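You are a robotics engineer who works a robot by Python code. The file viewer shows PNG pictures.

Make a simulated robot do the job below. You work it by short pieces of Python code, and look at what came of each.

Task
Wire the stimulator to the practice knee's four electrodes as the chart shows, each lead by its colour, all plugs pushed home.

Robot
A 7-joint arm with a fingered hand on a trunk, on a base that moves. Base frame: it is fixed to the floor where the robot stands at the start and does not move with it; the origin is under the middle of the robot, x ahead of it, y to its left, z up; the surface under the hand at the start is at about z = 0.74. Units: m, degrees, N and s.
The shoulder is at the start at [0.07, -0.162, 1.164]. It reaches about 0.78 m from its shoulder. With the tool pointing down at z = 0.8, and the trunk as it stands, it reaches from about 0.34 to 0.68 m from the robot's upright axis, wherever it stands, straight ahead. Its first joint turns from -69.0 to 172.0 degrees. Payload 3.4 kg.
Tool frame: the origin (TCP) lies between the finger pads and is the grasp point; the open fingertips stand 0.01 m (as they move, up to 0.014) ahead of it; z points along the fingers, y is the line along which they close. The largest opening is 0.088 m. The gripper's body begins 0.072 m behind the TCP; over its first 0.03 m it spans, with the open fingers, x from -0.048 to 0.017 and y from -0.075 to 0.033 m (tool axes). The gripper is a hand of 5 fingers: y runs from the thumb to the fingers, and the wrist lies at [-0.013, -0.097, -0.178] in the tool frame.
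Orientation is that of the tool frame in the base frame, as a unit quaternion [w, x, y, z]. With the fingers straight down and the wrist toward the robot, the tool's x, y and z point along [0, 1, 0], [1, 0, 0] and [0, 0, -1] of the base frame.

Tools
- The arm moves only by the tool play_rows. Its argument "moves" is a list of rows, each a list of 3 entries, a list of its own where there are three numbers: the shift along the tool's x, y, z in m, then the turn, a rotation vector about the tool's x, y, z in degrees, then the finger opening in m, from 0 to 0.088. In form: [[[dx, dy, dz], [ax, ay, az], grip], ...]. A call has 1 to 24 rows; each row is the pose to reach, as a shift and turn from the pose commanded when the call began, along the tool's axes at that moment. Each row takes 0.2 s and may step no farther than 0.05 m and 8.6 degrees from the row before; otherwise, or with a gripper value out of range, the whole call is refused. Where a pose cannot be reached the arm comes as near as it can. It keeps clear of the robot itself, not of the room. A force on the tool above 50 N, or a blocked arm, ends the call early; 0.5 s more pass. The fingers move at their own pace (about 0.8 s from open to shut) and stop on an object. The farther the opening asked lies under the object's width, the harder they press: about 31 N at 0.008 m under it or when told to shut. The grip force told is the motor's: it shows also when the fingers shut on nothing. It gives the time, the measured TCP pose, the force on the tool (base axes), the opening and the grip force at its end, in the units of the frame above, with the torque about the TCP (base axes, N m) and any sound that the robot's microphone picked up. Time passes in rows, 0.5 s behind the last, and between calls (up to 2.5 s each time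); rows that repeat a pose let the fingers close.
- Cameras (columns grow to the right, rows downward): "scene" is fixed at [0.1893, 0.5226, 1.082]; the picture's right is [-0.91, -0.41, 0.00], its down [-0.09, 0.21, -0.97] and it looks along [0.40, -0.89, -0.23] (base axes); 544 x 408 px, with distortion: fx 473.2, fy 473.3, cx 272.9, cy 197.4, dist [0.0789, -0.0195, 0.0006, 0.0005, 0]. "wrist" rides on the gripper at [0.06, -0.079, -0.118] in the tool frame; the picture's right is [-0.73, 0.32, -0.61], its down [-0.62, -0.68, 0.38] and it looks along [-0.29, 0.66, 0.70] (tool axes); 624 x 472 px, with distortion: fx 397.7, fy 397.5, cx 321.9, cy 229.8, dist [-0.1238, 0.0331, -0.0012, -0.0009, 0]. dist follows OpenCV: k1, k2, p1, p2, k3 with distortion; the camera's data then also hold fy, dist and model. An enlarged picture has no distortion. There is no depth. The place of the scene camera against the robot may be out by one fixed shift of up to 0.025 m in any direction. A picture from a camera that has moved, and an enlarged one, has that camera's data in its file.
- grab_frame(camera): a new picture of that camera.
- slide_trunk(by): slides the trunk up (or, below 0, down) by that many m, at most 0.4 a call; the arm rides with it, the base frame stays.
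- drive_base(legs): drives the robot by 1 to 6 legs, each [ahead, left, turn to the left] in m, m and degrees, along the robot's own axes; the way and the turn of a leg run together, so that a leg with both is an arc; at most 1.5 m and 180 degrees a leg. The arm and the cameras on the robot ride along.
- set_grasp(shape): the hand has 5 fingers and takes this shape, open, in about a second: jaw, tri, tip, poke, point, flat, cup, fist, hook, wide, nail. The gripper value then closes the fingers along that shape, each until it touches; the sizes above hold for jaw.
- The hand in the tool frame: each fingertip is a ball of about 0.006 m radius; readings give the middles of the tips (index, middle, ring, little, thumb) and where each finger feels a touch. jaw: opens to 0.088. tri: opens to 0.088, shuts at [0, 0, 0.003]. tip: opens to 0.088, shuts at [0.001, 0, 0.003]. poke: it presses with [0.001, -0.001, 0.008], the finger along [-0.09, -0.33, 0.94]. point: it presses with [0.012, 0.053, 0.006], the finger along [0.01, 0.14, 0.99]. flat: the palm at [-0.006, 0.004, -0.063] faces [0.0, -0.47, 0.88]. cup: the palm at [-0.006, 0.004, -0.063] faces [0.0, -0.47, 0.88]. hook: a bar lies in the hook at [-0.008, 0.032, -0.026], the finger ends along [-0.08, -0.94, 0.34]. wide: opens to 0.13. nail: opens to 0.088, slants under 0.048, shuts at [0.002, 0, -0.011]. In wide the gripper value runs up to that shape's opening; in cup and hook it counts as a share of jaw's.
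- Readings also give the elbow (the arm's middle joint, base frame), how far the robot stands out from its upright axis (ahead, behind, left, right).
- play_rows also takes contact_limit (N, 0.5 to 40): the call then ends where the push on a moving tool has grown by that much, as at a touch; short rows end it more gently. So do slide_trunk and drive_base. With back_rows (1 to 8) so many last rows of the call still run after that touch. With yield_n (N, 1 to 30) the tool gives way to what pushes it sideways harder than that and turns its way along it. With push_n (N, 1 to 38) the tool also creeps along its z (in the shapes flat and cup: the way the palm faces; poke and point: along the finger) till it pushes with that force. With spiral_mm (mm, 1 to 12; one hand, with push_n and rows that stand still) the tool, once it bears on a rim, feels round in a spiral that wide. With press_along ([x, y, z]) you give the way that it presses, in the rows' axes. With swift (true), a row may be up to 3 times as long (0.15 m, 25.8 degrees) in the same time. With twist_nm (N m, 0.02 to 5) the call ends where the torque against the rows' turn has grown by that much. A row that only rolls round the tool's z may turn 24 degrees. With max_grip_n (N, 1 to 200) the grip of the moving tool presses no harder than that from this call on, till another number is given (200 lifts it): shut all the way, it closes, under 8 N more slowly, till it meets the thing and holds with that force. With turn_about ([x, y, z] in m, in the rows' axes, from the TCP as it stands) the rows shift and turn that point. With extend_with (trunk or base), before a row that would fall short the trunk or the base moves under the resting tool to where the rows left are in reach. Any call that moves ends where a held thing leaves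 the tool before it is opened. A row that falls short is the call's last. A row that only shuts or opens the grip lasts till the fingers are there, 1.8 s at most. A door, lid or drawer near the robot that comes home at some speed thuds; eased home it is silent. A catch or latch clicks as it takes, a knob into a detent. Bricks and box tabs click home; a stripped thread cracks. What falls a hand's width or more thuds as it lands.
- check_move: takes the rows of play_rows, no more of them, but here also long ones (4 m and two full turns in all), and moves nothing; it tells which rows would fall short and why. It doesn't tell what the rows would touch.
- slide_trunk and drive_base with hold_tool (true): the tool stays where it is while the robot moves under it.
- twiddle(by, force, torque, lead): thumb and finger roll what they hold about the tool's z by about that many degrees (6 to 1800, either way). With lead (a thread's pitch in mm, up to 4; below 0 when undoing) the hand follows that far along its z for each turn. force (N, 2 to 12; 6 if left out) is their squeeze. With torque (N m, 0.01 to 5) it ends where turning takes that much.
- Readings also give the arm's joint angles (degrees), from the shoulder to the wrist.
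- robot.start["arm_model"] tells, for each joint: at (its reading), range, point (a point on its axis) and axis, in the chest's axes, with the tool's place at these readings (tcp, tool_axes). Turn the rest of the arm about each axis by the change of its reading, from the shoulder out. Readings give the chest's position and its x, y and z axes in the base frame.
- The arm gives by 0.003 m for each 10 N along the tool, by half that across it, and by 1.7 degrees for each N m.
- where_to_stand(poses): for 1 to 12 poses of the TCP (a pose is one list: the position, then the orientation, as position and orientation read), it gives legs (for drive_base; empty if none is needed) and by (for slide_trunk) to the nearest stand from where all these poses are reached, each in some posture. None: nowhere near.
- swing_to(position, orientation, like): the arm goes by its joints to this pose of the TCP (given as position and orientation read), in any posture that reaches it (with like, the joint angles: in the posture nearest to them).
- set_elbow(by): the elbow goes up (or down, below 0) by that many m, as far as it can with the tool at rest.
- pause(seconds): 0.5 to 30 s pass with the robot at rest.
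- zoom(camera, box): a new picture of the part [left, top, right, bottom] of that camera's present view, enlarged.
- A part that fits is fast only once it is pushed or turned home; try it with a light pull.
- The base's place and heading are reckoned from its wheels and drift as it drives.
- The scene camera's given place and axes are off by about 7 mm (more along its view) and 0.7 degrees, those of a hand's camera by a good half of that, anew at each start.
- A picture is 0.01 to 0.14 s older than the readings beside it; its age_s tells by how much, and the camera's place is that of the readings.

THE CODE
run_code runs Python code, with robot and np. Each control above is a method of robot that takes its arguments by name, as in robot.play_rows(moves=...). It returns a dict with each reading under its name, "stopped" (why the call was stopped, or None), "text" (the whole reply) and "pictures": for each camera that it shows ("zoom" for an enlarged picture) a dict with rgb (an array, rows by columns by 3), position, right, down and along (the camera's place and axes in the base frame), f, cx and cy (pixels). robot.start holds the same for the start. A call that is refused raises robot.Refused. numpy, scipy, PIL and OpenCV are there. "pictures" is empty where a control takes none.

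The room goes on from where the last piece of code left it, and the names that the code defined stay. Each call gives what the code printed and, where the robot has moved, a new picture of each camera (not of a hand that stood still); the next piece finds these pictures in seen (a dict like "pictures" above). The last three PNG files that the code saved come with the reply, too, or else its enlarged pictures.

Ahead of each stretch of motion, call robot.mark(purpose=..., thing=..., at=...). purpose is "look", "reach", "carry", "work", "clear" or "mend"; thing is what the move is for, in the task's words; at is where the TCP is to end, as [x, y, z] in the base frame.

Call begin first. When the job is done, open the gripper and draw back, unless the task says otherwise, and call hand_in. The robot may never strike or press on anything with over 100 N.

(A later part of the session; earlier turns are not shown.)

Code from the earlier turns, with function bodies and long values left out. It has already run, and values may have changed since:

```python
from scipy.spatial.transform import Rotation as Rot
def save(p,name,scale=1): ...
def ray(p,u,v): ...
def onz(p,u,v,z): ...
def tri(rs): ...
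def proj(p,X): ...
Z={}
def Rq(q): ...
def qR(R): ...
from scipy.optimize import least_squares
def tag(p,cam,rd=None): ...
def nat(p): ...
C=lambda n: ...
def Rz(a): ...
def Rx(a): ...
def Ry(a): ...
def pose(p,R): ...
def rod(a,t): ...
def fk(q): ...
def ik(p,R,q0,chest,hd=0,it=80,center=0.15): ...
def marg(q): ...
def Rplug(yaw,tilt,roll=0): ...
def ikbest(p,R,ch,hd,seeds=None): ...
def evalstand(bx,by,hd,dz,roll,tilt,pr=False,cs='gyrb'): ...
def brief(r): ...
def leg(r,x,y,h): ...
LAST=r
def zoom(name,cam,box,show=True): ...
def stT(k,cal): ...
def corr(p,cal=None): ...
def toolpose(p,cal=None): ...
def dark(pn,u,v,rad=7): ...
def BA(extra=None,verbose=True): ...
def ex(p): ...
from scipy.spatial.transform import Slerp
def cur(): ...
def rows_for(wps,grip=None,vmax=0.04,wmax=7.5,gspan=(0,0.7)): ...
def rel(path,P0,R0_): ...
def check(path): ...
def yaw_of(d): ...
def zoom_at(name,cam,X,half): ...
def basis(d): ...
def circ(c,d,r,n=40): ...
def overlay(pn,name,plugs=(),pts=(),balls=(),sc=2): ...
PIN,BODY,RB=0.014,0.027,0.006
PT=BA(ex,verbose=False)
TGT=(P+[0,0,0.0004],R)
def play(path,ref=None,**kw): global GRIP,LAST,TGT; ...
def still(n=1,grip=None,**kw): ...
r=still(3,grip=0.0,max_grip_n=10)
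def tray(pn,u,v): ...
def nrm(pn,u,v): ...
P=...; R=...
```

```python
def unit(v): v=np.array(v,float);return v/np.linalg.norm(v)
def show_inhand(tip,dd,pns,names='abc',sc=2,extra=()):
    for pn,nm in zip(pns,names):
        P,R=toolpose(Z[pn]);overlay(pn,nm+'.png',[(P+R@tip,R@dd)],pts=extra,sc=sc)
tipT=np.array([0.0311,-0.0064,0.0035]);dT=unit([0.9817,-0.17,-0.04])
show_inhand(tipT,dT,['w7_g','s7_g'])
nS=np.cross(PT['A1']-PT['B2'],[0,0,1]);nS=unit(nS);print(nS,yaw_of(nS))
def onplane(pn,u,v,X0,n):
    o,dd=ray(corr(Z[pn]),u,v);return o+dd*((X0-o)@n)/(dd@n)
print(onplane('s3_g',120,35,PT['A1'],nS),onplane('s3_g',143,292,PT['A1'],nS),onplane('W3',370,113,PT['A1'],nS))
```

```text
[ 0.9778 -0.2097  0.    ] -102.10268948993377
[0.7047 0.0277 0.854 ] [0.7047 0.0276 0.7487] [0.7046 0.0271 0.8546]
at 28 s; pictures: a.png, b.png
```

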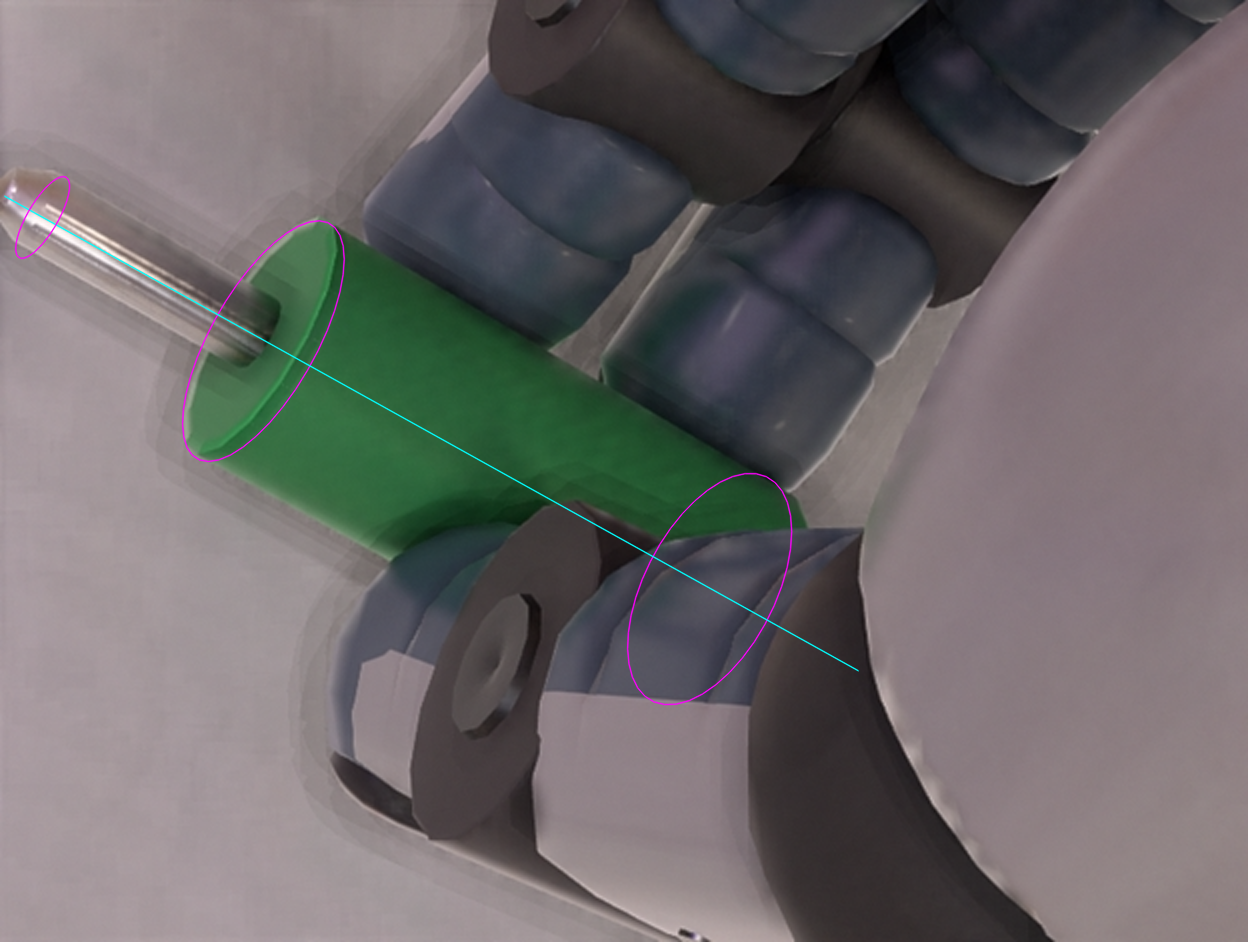

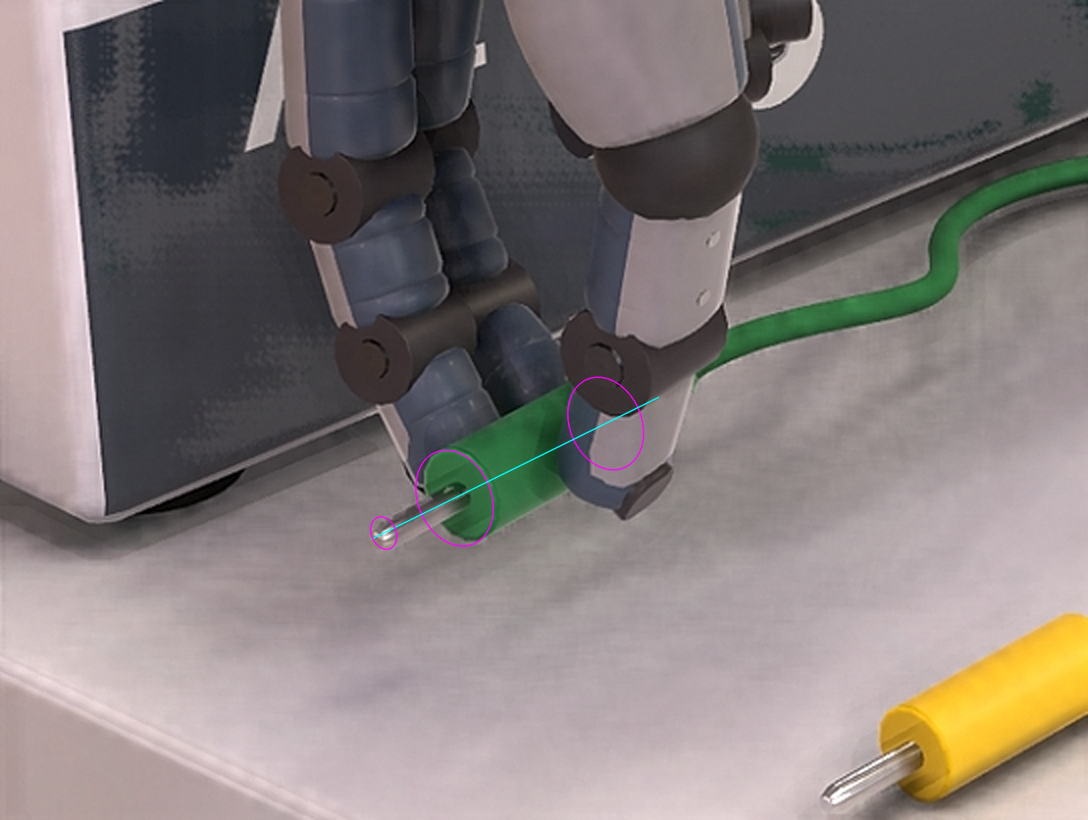

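```python
def align(a,b):
    a=unit(a);b=unit(b);v=np.cross(a,b);s=np.linalg.norm(v)
    return Rot.from_rotvec(v/s*np.arctan2(s,a@b)).as_matrix() if s>1e-9 else np.eye(3)
def Rins(dT,roll): return Rplug(yaw_of(nS),0,roll)@align(dT,[1,0,0])
ch=np.array(LAST['chest position'])
for roll in (15,22,30):
    Ri=Rins(dT,roll);Pi=PT['B2']-0.014*nS-Ri@tipT
    P,R=cur();Rm=Slerp([0,1],Rot.from_matrix([R,Ri]))([0.2,0.85]).as_matrix()
    path=rows_for([(P+[-0.03,-0.03,0.03],Rm[0]),(Pi-0.02*nS+[0,0.03,0.015],Rm[1]),(Pi,Ri)],vmax=0.03)
    print(roll,len(path),check(path),ikbest(Pi,Ri,ch,35.4,[LAST['joint angles']]))
```

```text
15 16 every row is in reach
fingertips at the last pose, as now bent (base frame): [[0.612, -0.204, 0.776], [0.599, -0.201, 0.777], [0.59, -0.198, 0.837], [0.581, -0.195, 0.842], [0.612, -0.184, 0.782]] (np.float64(9.200757285278613), array([ 21.5366,  55.2323, -54.4468,  57.05  ,  62.9292, -71.7992,
       146.2563]), array([ 0.4484, -0.2283,  1.1496]), array([ 0.6315, -0.1499,  0.9785]))
22 16 every row is in reach
fingertips at the last pose, as now bent (base frame): [[0.613, -0.204, 0.775], [0.599, -0.201, 0.776], [0.588, -0.205, 0.835], [0.579, -0.203, 0.841], [0.612, -0.185, 0.783]] (np.float64(16.30951443181084), array([ 18.9569,  58.3536, -54.2707,  58.5014,  70.0677, -64.6905,
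       142.127 ]), array([ 0.4443, -0.2438,  1.1586]), array([ 0.6263, -0.1742,  0.9826]))
30 16 every row is in reach
fingertips at the last pose, as now bent (base frame): [[0.613, -0.203, 0.774], [0.599, -0.2, 0.774], [0.587, -0.213, 0.832], [0.577, -0.211, 0.838], [0.612, -0.185, 0.784]] (np.float64(24.476350722722437), array([ 16.5396,  61.0255, -54.9801,  58.158 ,  80.2347, -56.5236,
       134.7453]), array([ 0.4403, -0.2566,  1.1667]), array([ 0.6203, -0.2024,  0.9834]))
at 28 s; pictures: scene, wrist
```

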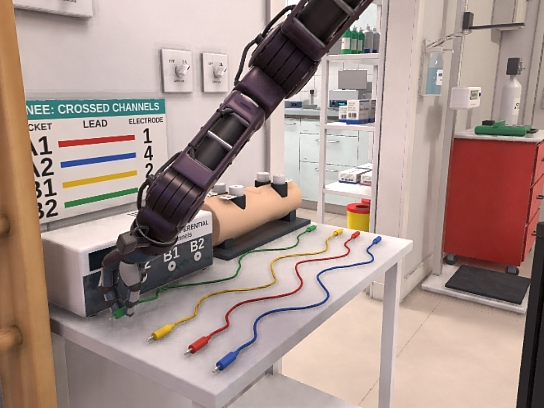

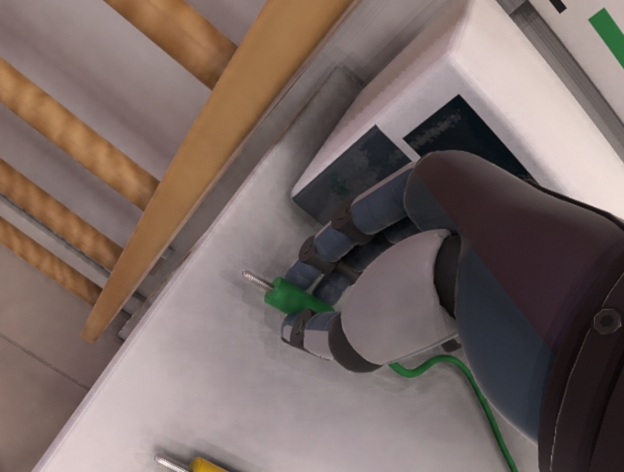

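```python
Ri=Rins(dT,22);Pi=PT['B2']-0.014*nS-Ri@tipT
P,R=cur();Rm=Slerp([0,1],Rot.from_matrix([R,Ri]))([0.2,0.85]).as_matrix()
robot.mark(purpose='carry',thing='green lead to socket B2',at=Pi.round(3).tolist())
r=play(rows_for([(P+[-0.03,-0.03,0.03],Rm[0]),(Pi-0.02*nS+[0,0.03,0.015],Rm[1]),(Pi,Ri)],vmax=0.03))
P,R=cur()
zoom_at('w8','wrist',P+R@tipT,80);zoom_at('s8','scene',P+R@tipT*0.5+[0,0,0.02],50);
show_inhand(tipT,dT,['w8','s8'],extra=[PT['B2']])
```

```text
stop: None | t 31.2 P [0.6064, -0.1952, 0.7826] F [0.5, -0.1, 0.0] T [0.0, 0.01, 0.04] w 0.0068 ff 9.3 q [19.2, 59.5, -55.8, 61.0, 70.4, -64.5, 144.3]
    touch: [[0.0068, 0.0046, 0.0028], [-0.0082, 0.0061, 0.0031], -, -, [0.0003, -0.0076, 0.0031]] / joints allow a turn about the tool's z of: [30.0, -100.0] / stops so far: 1
   err mm [-4.  -0.6  1.2] deg [ 0.13 -0.07 -0.28]
at 31 s; pictures: scene, wrist, a.png, b.png
```

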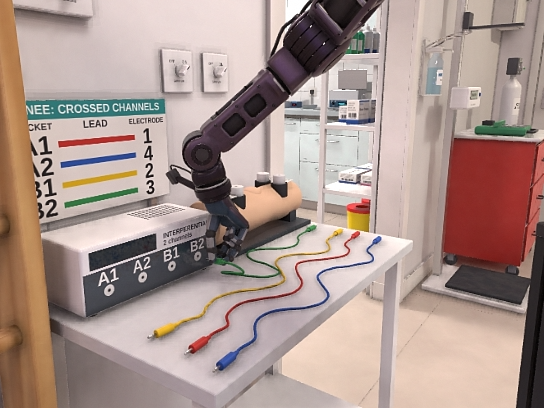

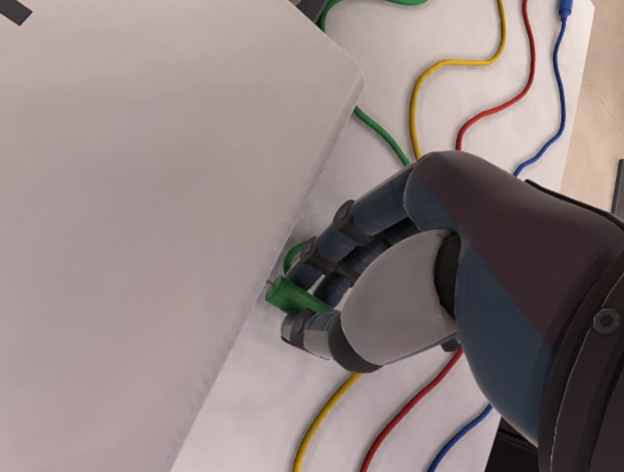

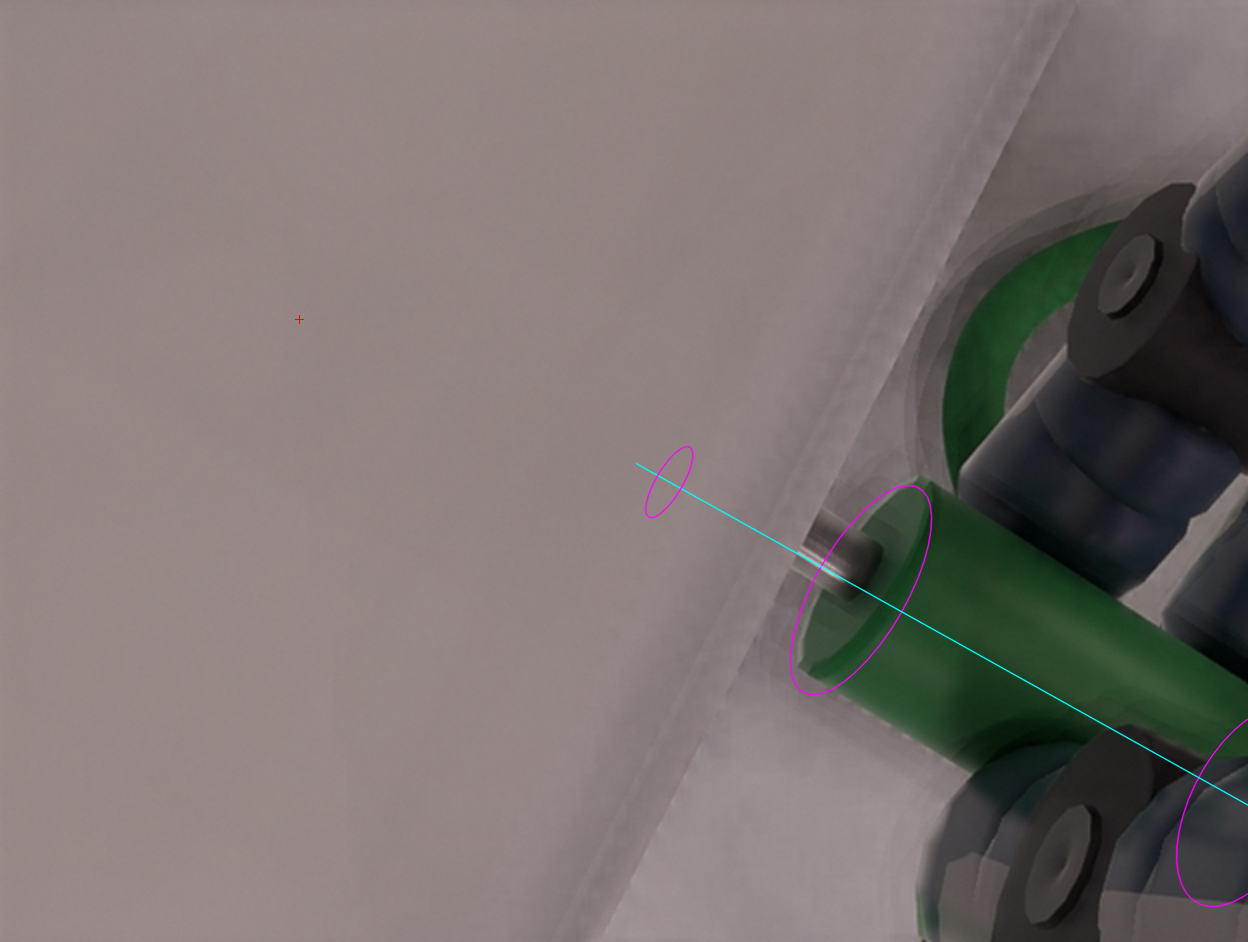

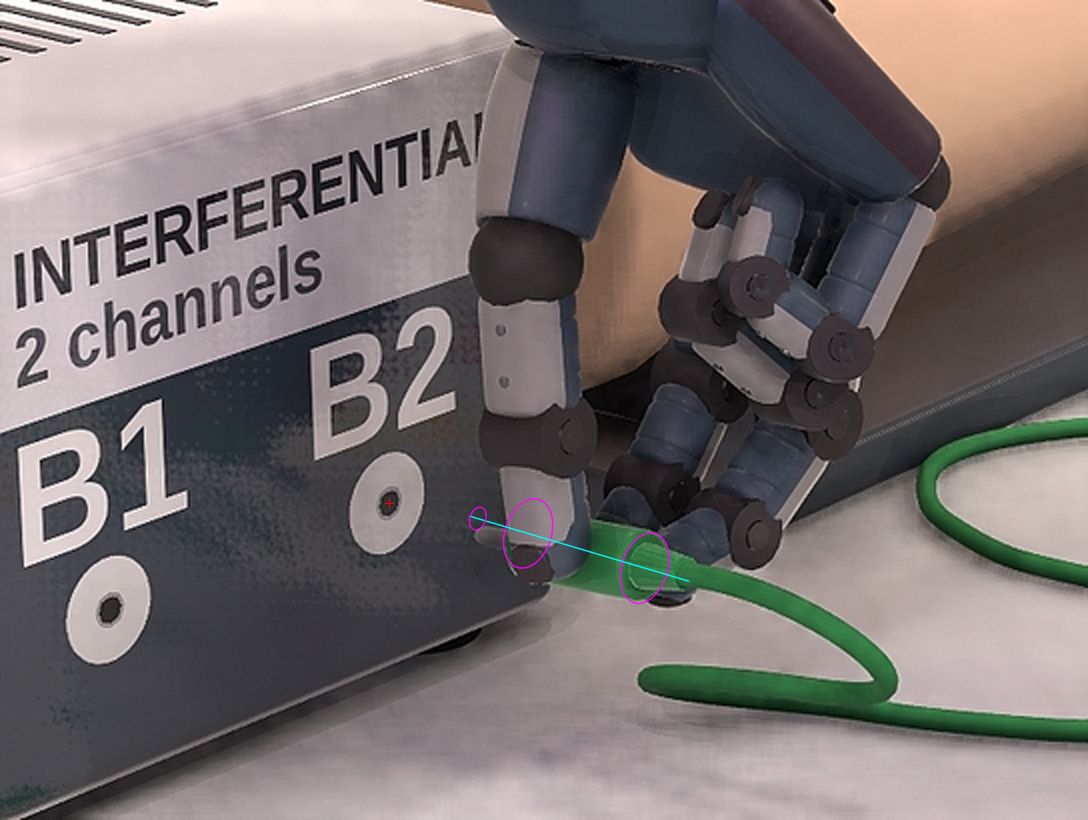

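```python
BODY=0.028;TOT=0.0508
def fitplug(clicks,tip0,d0,prior=True,verbose=True):
    """clicks: (picture, kind, u, v); kind: distance behind the tip, or 'e' (body edge), 'p' (pin edge). Tool frame."""
    rs=[(tray(pn,u,v),k,Z[pn]['cam']) for pn,k,u,v in clicks];a,b=basis(d0)
    def f(x):
        t=x[:3];dd=unit(d0+x[3]*a+x[4]*b);r=[]
        for (o,e),k,cam in rs:
            s=0.0002 if cam=='wrist' else 0.0005
            if k in('e','p'):
                n=unit(np.cross(e,dd));r.append((abs((t-o)@n)-(RB-0.0001 if k=='e' else 0.0019))/s)
            else:
                X=t-dd*k;w=np.cross(X-o,e);p,q=basis(e);r+=[w@p/s,w@q/s]
        if prior:
            c=t-dd*(t[0]/dd[0]);r+=[(c[1]+0.001)/0.001,(c[2]-0.003)/0.001]
        r+=[x[3]/0.2,x[4]/0.2]
        return r
    s=least_squares(f,np.r_[tip0,0,0],x_scale=[.001]*3+[.03]*2)
    t=s.x[:3];dd=unit(d0+s.x[3]*a+s.x[4]*b)
    if verbose: print('tip',t,'dir',dd,'res',np.round(s.fun,1),'sd',(np.sqrt(np.diag(np.linalg.inv(s.jac.T@s.jac)))*[1000,1000,1000,57,57]).round(1))
    return t,dd
h=lambda *a:[(x[0],x[1],x[2]/2-0.25,x[3]/2-0.25) for x in a]
tipT,dT=fitplug(h(('s8',0,474,534),('s8',TOT,686,571),('s8',PIN+BODY,648,563),('s8','e',600,521),('s8','e',600,592),('w8',PIN,857,570),('w8','e',945,487),('w8','e',1100,585),('w8','e',1247,682),('w8','e',835,697),('w8','e',975,770)),tipT,dT)
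show_inhand(tipT,dT,['w8','s8'],extra=[PT['B2']])
P,R=cur();print(P+R@tipT-PT['B2'],R@dT)
```

```text
tip [ 0.0314 -0.0037  0.0061] dir [ 0.9947 -0.0935  0.0424] res [ 0.8  0.9  0.1 -0.3 -0.2  0.1 -0.6  0.4 -0.3  0.1  1.2  0.6 -0.8  1.3
 -0.5  0.3  1.8 -0.3 -0.5] sd [0.2 0.3 0.4 0.6 0.8]
[-0.0184  0.0008 -0.0022] [ 0.9618 -0.2527 -0.1049]
at 31 s; pictures: a.png, b.png
```

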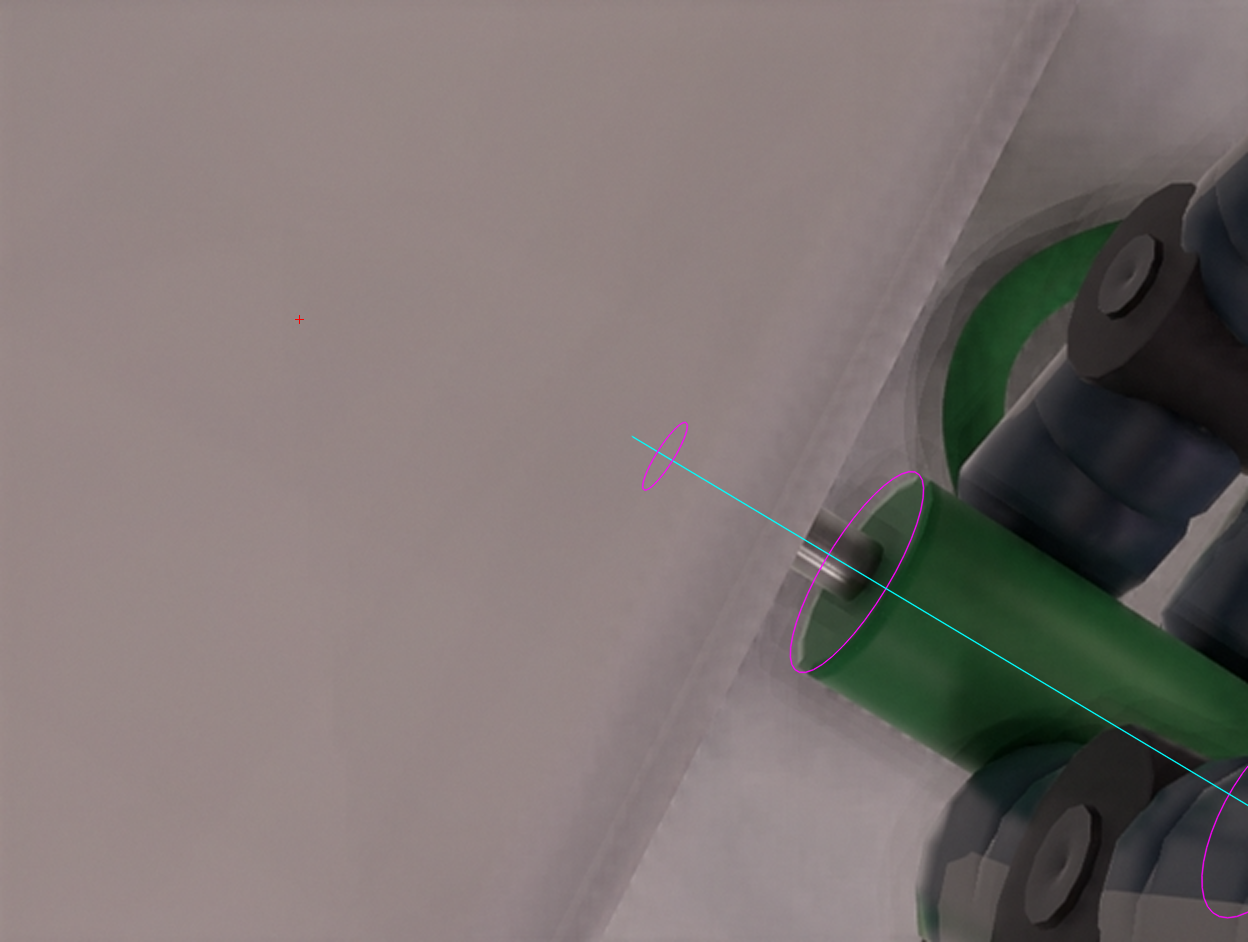

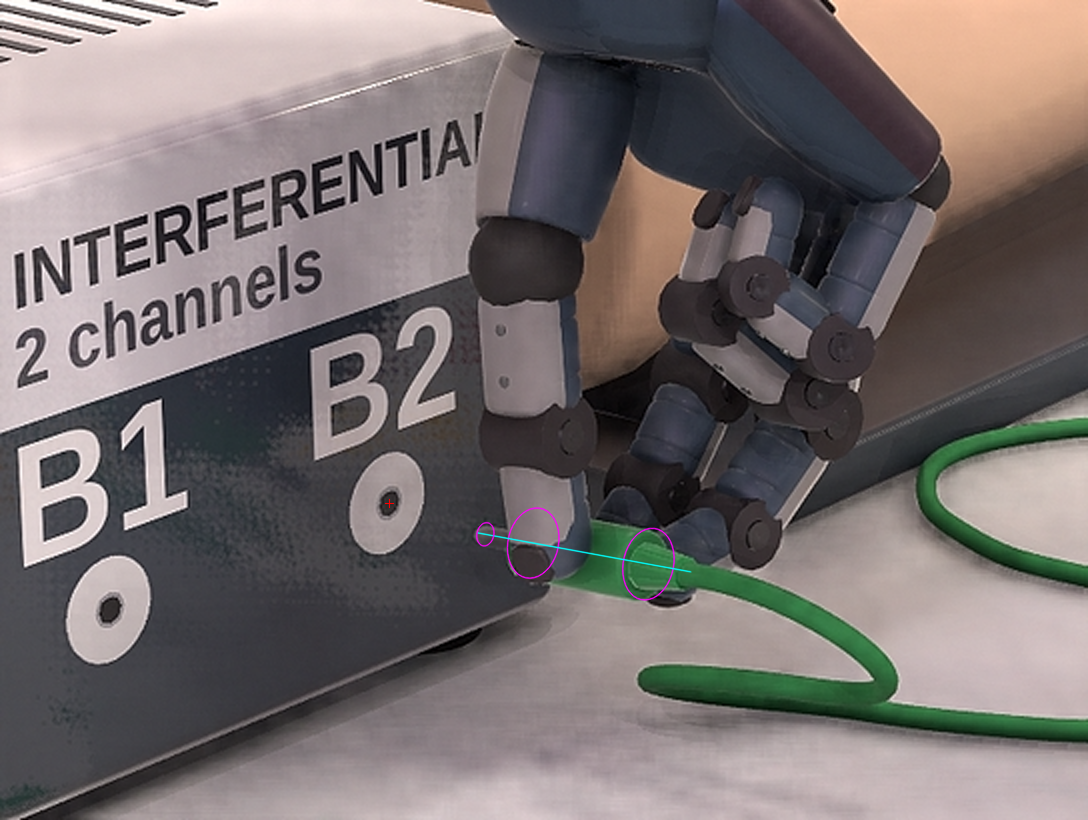

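```python
def Rfix(R,dT,n): return align(R@dT,n)@R
Ri=Rfix(R,dT,nS);Pi=PT['B2']-0.003*nS-Ri@tipT
r=play(rows_for([(Pi,Ri)],vmax=0.008,wmax=3))
P,R=cur();print(P+R@tipT-PT['B2'],R@dT)
zoom_at('w8','wrist',P+R@tipT*0.3,80);zoom_at('s8','scene',P+R@tipT*0.5+[0,0,0.01],45);
show_inhand(tipT,dT,['w8','s8'],extra=[PT['B2']])
```

```text
stop: None | t 32.3 P [0.6229, -0.1955, 0.7799] F [-0.5, 0.3, -0.5] T [0.01, -0.02, 0.0] w 0.0068 ff 10.0 q [18.8, 59.9, -56.6, 63.0, 64.1, -60.3, 148.1]
    touch: [[0.0075, 0.0046, 0.0033], [-0.0083, 0.0062, 0.0032], -, -, [0.0004, -0.0073, 0.004]] / joints allow a turn about the tool's z of: [40.0, -90.0] / stops so far: 1
   err mm [ 1.9  1.1 -1.6] deg [-0.37  0.17  0.15]
[-0.001   0.0018 -0.0016] [ 0.9783 -0.2072 -0.0015]
at 33 s; pictures: scene, wrist, a.png, b.png
```

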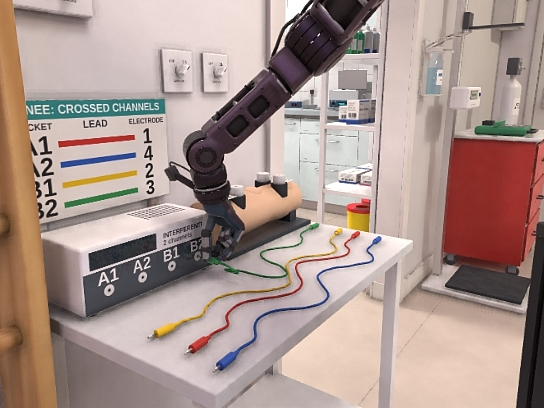

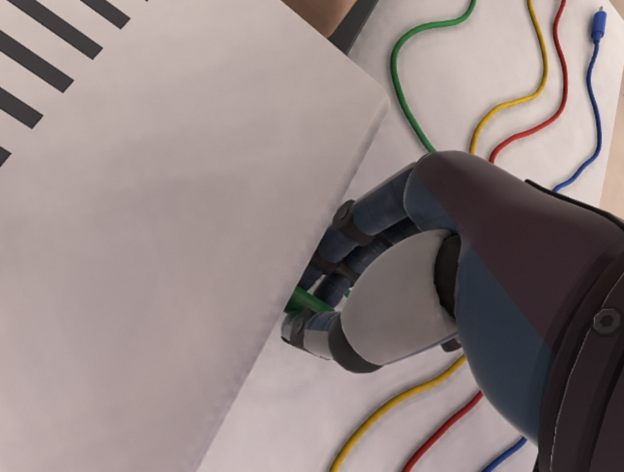

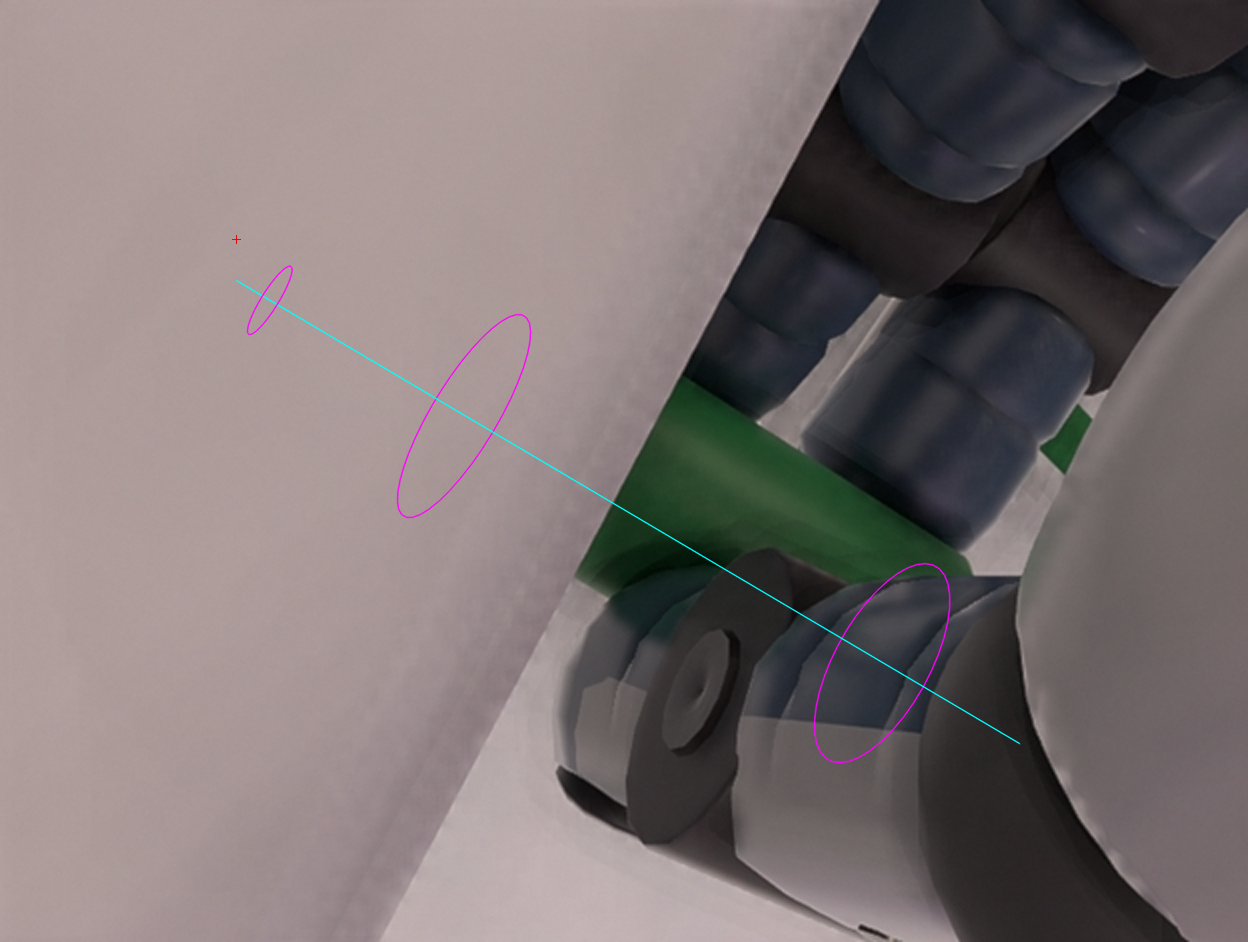

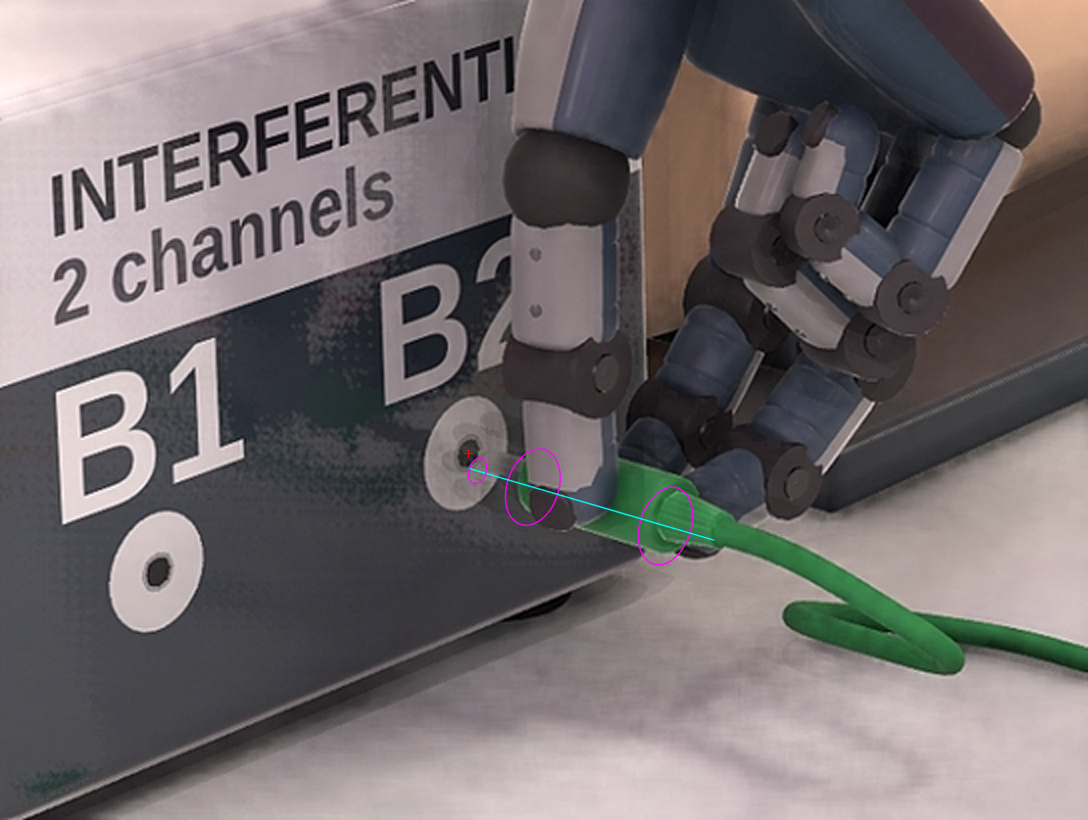

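```python
zoom_at('s9','scene',PT['B2']-0.015*nS,22);
```

```text
at 33 s; pictures: 099_zoom.png
```

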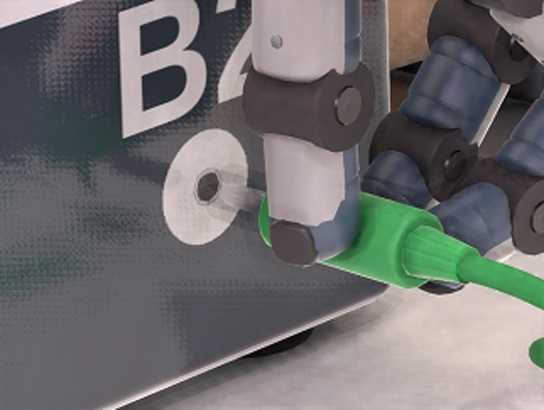

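```python
robot.mark(purpose='work',thing='green plug into socket B2',at=(PT['B2']+0.014*nS-Ri@tipT).round(3).tolist())
P,R=TGT
up=np.array([0,0,0.0005])
r=play([(P+up+nS*s,R,0) for s in np.arange(0.001,0.0201,0.001)],ref=TGT,contact_limit=7)
P2,R2=cur();print('depth',(P2-P)@nS)
zoom_at('s9','scene',PT['B2']-0.015*nS,22);
```

```text
stop: stopped in row 19: the force on the tool changed by as much as was asked; the commanded pose now lies on the row's line, as far along as the tool got | t 36.9 P [0.6387, -0.2007, 0.7801] F [-0.6, 0.6, -1.2] T [-0.02, 0.01, 0.0] w 0.0057 ff 9.7 q [21.1, 57.8, -55.8, 56.8, 65.2, -61.0, 142.9]
    touch: [[0.008, 0.005, 0.0027], [-0.0085, 0.0059, 0.0035], -, -, [-0.0013, -0.0064, 0.0028]] / joints allow a turn about the tool's z of: [30.0, -90.0] / stops so far: 1 / stopped in row 19: the force on the tool changed by as much as was asked; the commanded pose now lies on the row's line, as far along as the tool got
   err mm [-1.9  0.1 -1.9] deg [-0.44  0.45 -0.03]
depth 0.018144276537568543
at 37 s; pictures: scene, wrist, 102_zoom.png
```

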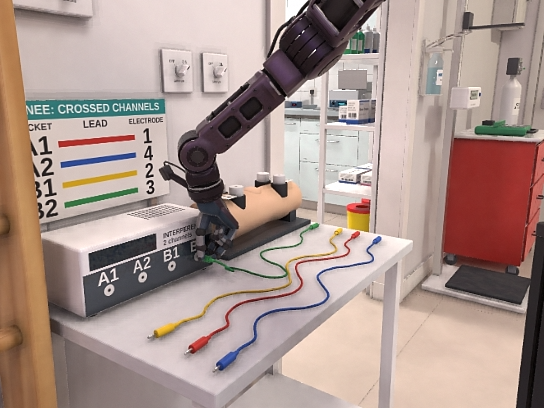

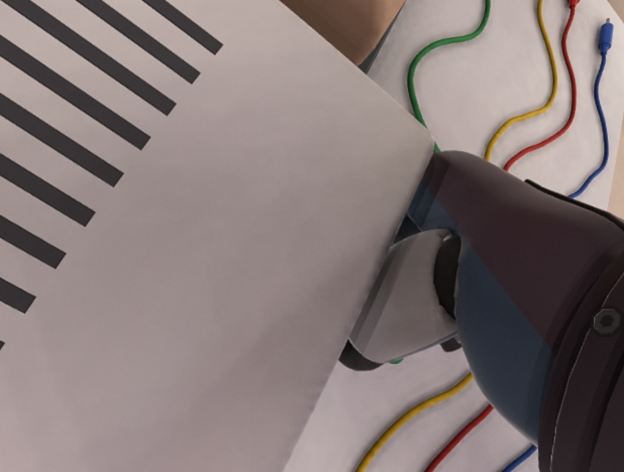

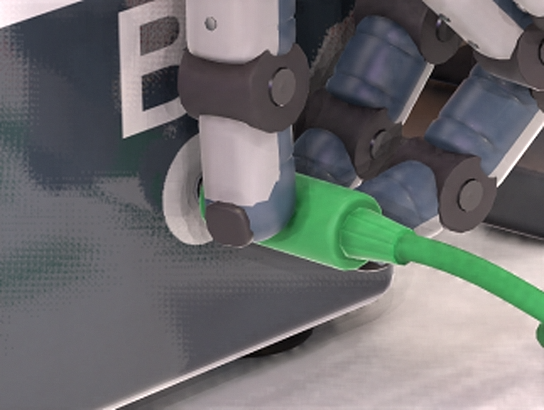

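```python
P,R=cur();Pa=P.copy()
r=play([(P+nS*s,R,0) for s in np.arange(0.001,0.0101,0.001)],contact_limit=14)
P2,R2=cur();print('depth',(P2-P)@nS,r['fingertips'])
zoom_at('s9','scene',PT['B2']-0.015*nS,22);
```

```text
stop: stopped in row 10: the force on the tool changed by as much as was asked; the commanded pose now lies on the row's line, as far along as the tool got | t 39.6 P [0.6416, -0.202, 0.7803] F [-6.8, 0.8, -1.6] T [-0.01, -0.1, 0.0] w 0.0064 ff 10.0 q [21.2, 57.5, -55.5, 55.9, 65.0, -60.4, 142.4]
    touch: [[0.0065, 0.0054, 0.0028], [-0.0083, 0.0064, 0.0032], -, -, [0.0002, -0.0061, 0.003]] / joints allow a turn about the tool's z of: [30.0, -90.0] / stops so far: 1 / stopped in row 10: the force on the tool changed by as much as was asked; the commanded pose now lies on the row's line, as far along as the tool got
   err mm [-6.9  0.8  0.2] deg [ 0.12 -0.66  0.23]
depth 0.0031081066470042915 [[0.0073, 0.0087, 0.003], [-0.0066, 0.0091, 0.0024], [-0.0204, -0.004, -0.0553], [-0.0312, -0.0053, -0.06], [0.0008, -0.0104, 0.0022]]
at 40 s; pictures: scene, wrist, 106_zoom.png
```

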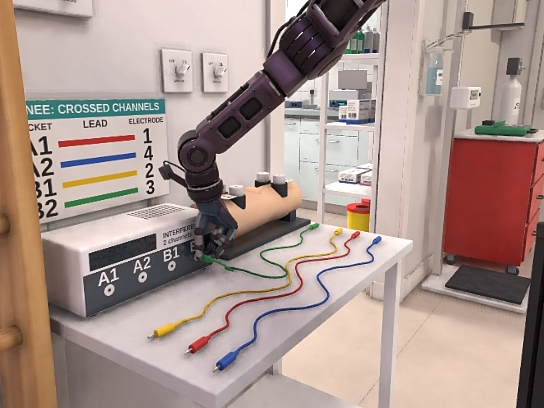

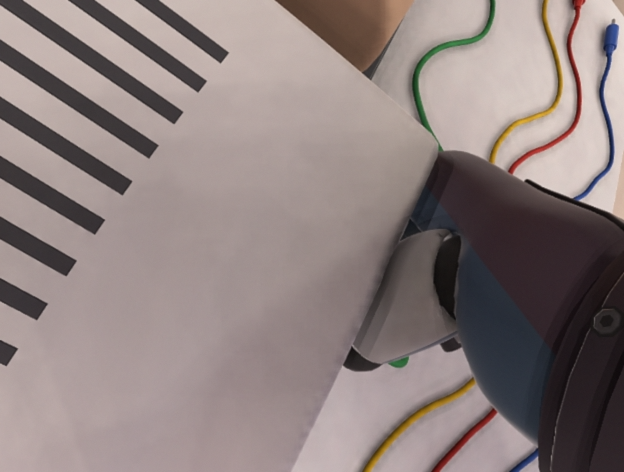

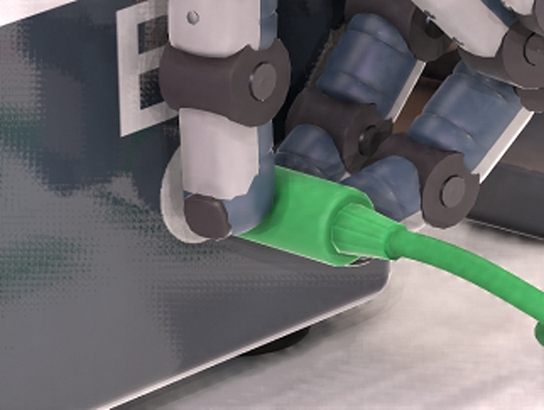

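```python
overlay('s9','a.png',[(PT['B2']+PIN*nS,nS)],pts=[PT['B2']],sc=2)
zoom_at('s10','scene',PT['B2']+[0,0,0.05],60);
overlay('s10','b.png',[(PT['B2']+PIN*nS,nS)],pts=[PT['B2'],PT['B1']],sc=2)
print(proj(corr(Z['s9']),[PT['B2']-nS*s for s in (0,0.028,TOT-PIN)]))
```

```text
[[207.0506 187.2564]
 [339.3859 226.1781]
 [381.9836 238.7067]]
at 40 s; pictures: a.png, b.png
```

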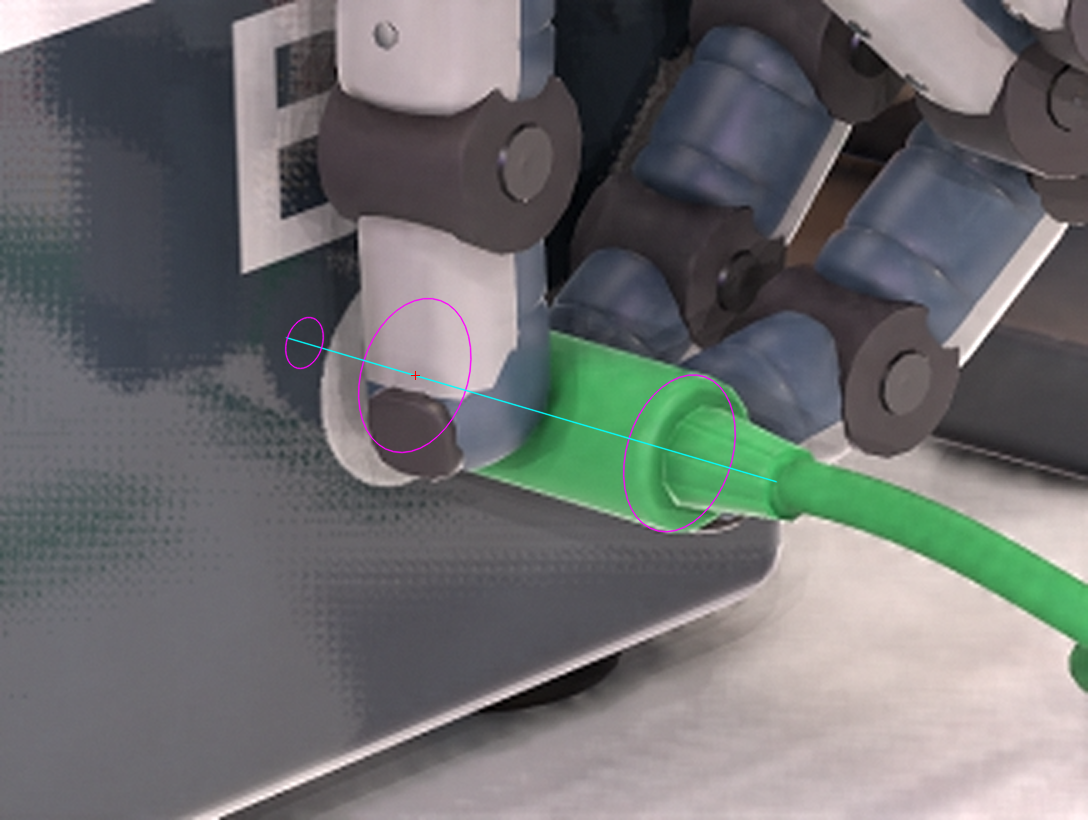

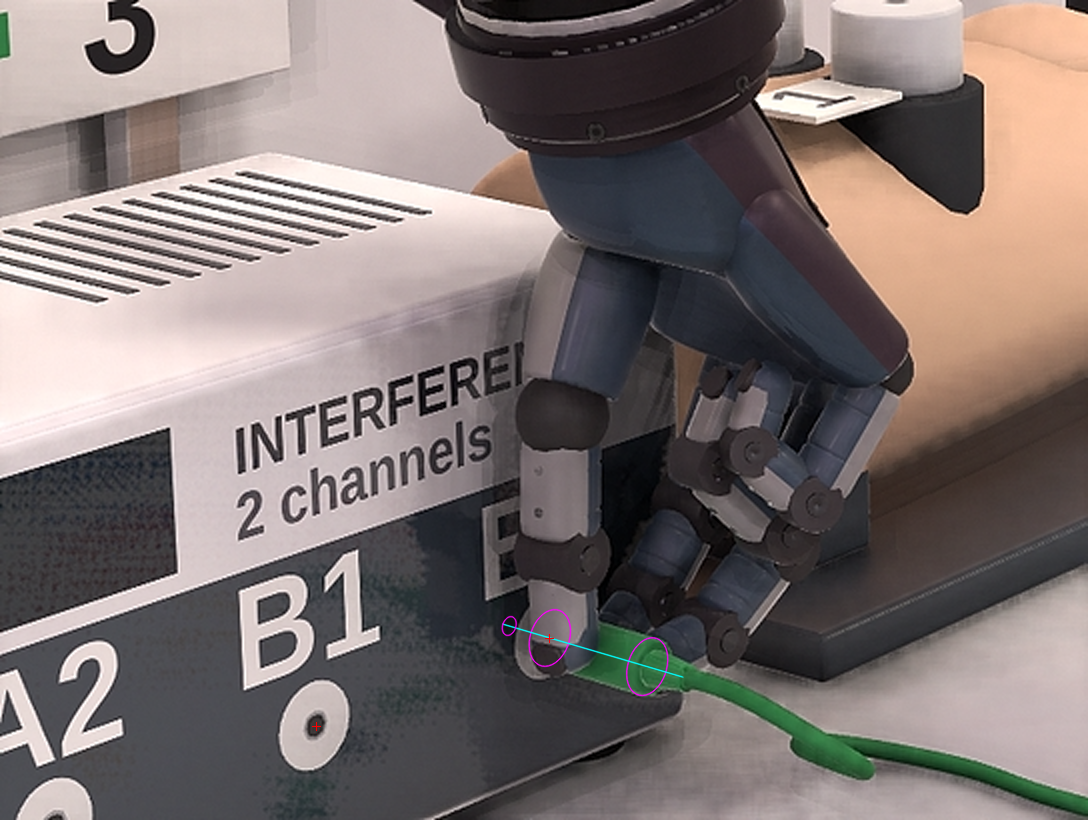

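```python
P,R=cur()
robot.mark(purpose='clear',thing='green plug in socket B2',at=(P-0.012*nS).round(3).tolist())
r=play([(P-nS*0.001,R,0.0),(P-nS*0.0015,R,0.024),(P-nS*0.002,R,0.024),(P-nS*0.006+[0,0,0.002],R,0.024),(P-nS*0.010+[0,0,0.008],R,0.024)])
zoom_at('s9','scene',PT['B2']-0.015*nS,22);
overlay('s9','a.png',[(PT['B2']+PIN*nS,nS)],pts=[PT['B2']],sc=2);save(Z['s9'],'b.png',2)
```

```text
stop: None | t 41.8 P [0.6324, -0.1979, 0.7908] F [-0.3, -1.1, 0.2] T [-0.01, 0.02, 0.02] w 0.0246 ff 0.0 q [19.4, 60.5, -55.3, 62.7, 64.6, -61.5, 146.5]
    joints allow a turn about the tool's z of: [40.0, -90.0] / stops so far: 1
   err mm [0.6 2.  2.5] deg [ 0.04  0.13 -0.11]
at 42 s; pictures: scene, wrist, a.png, b.png
```

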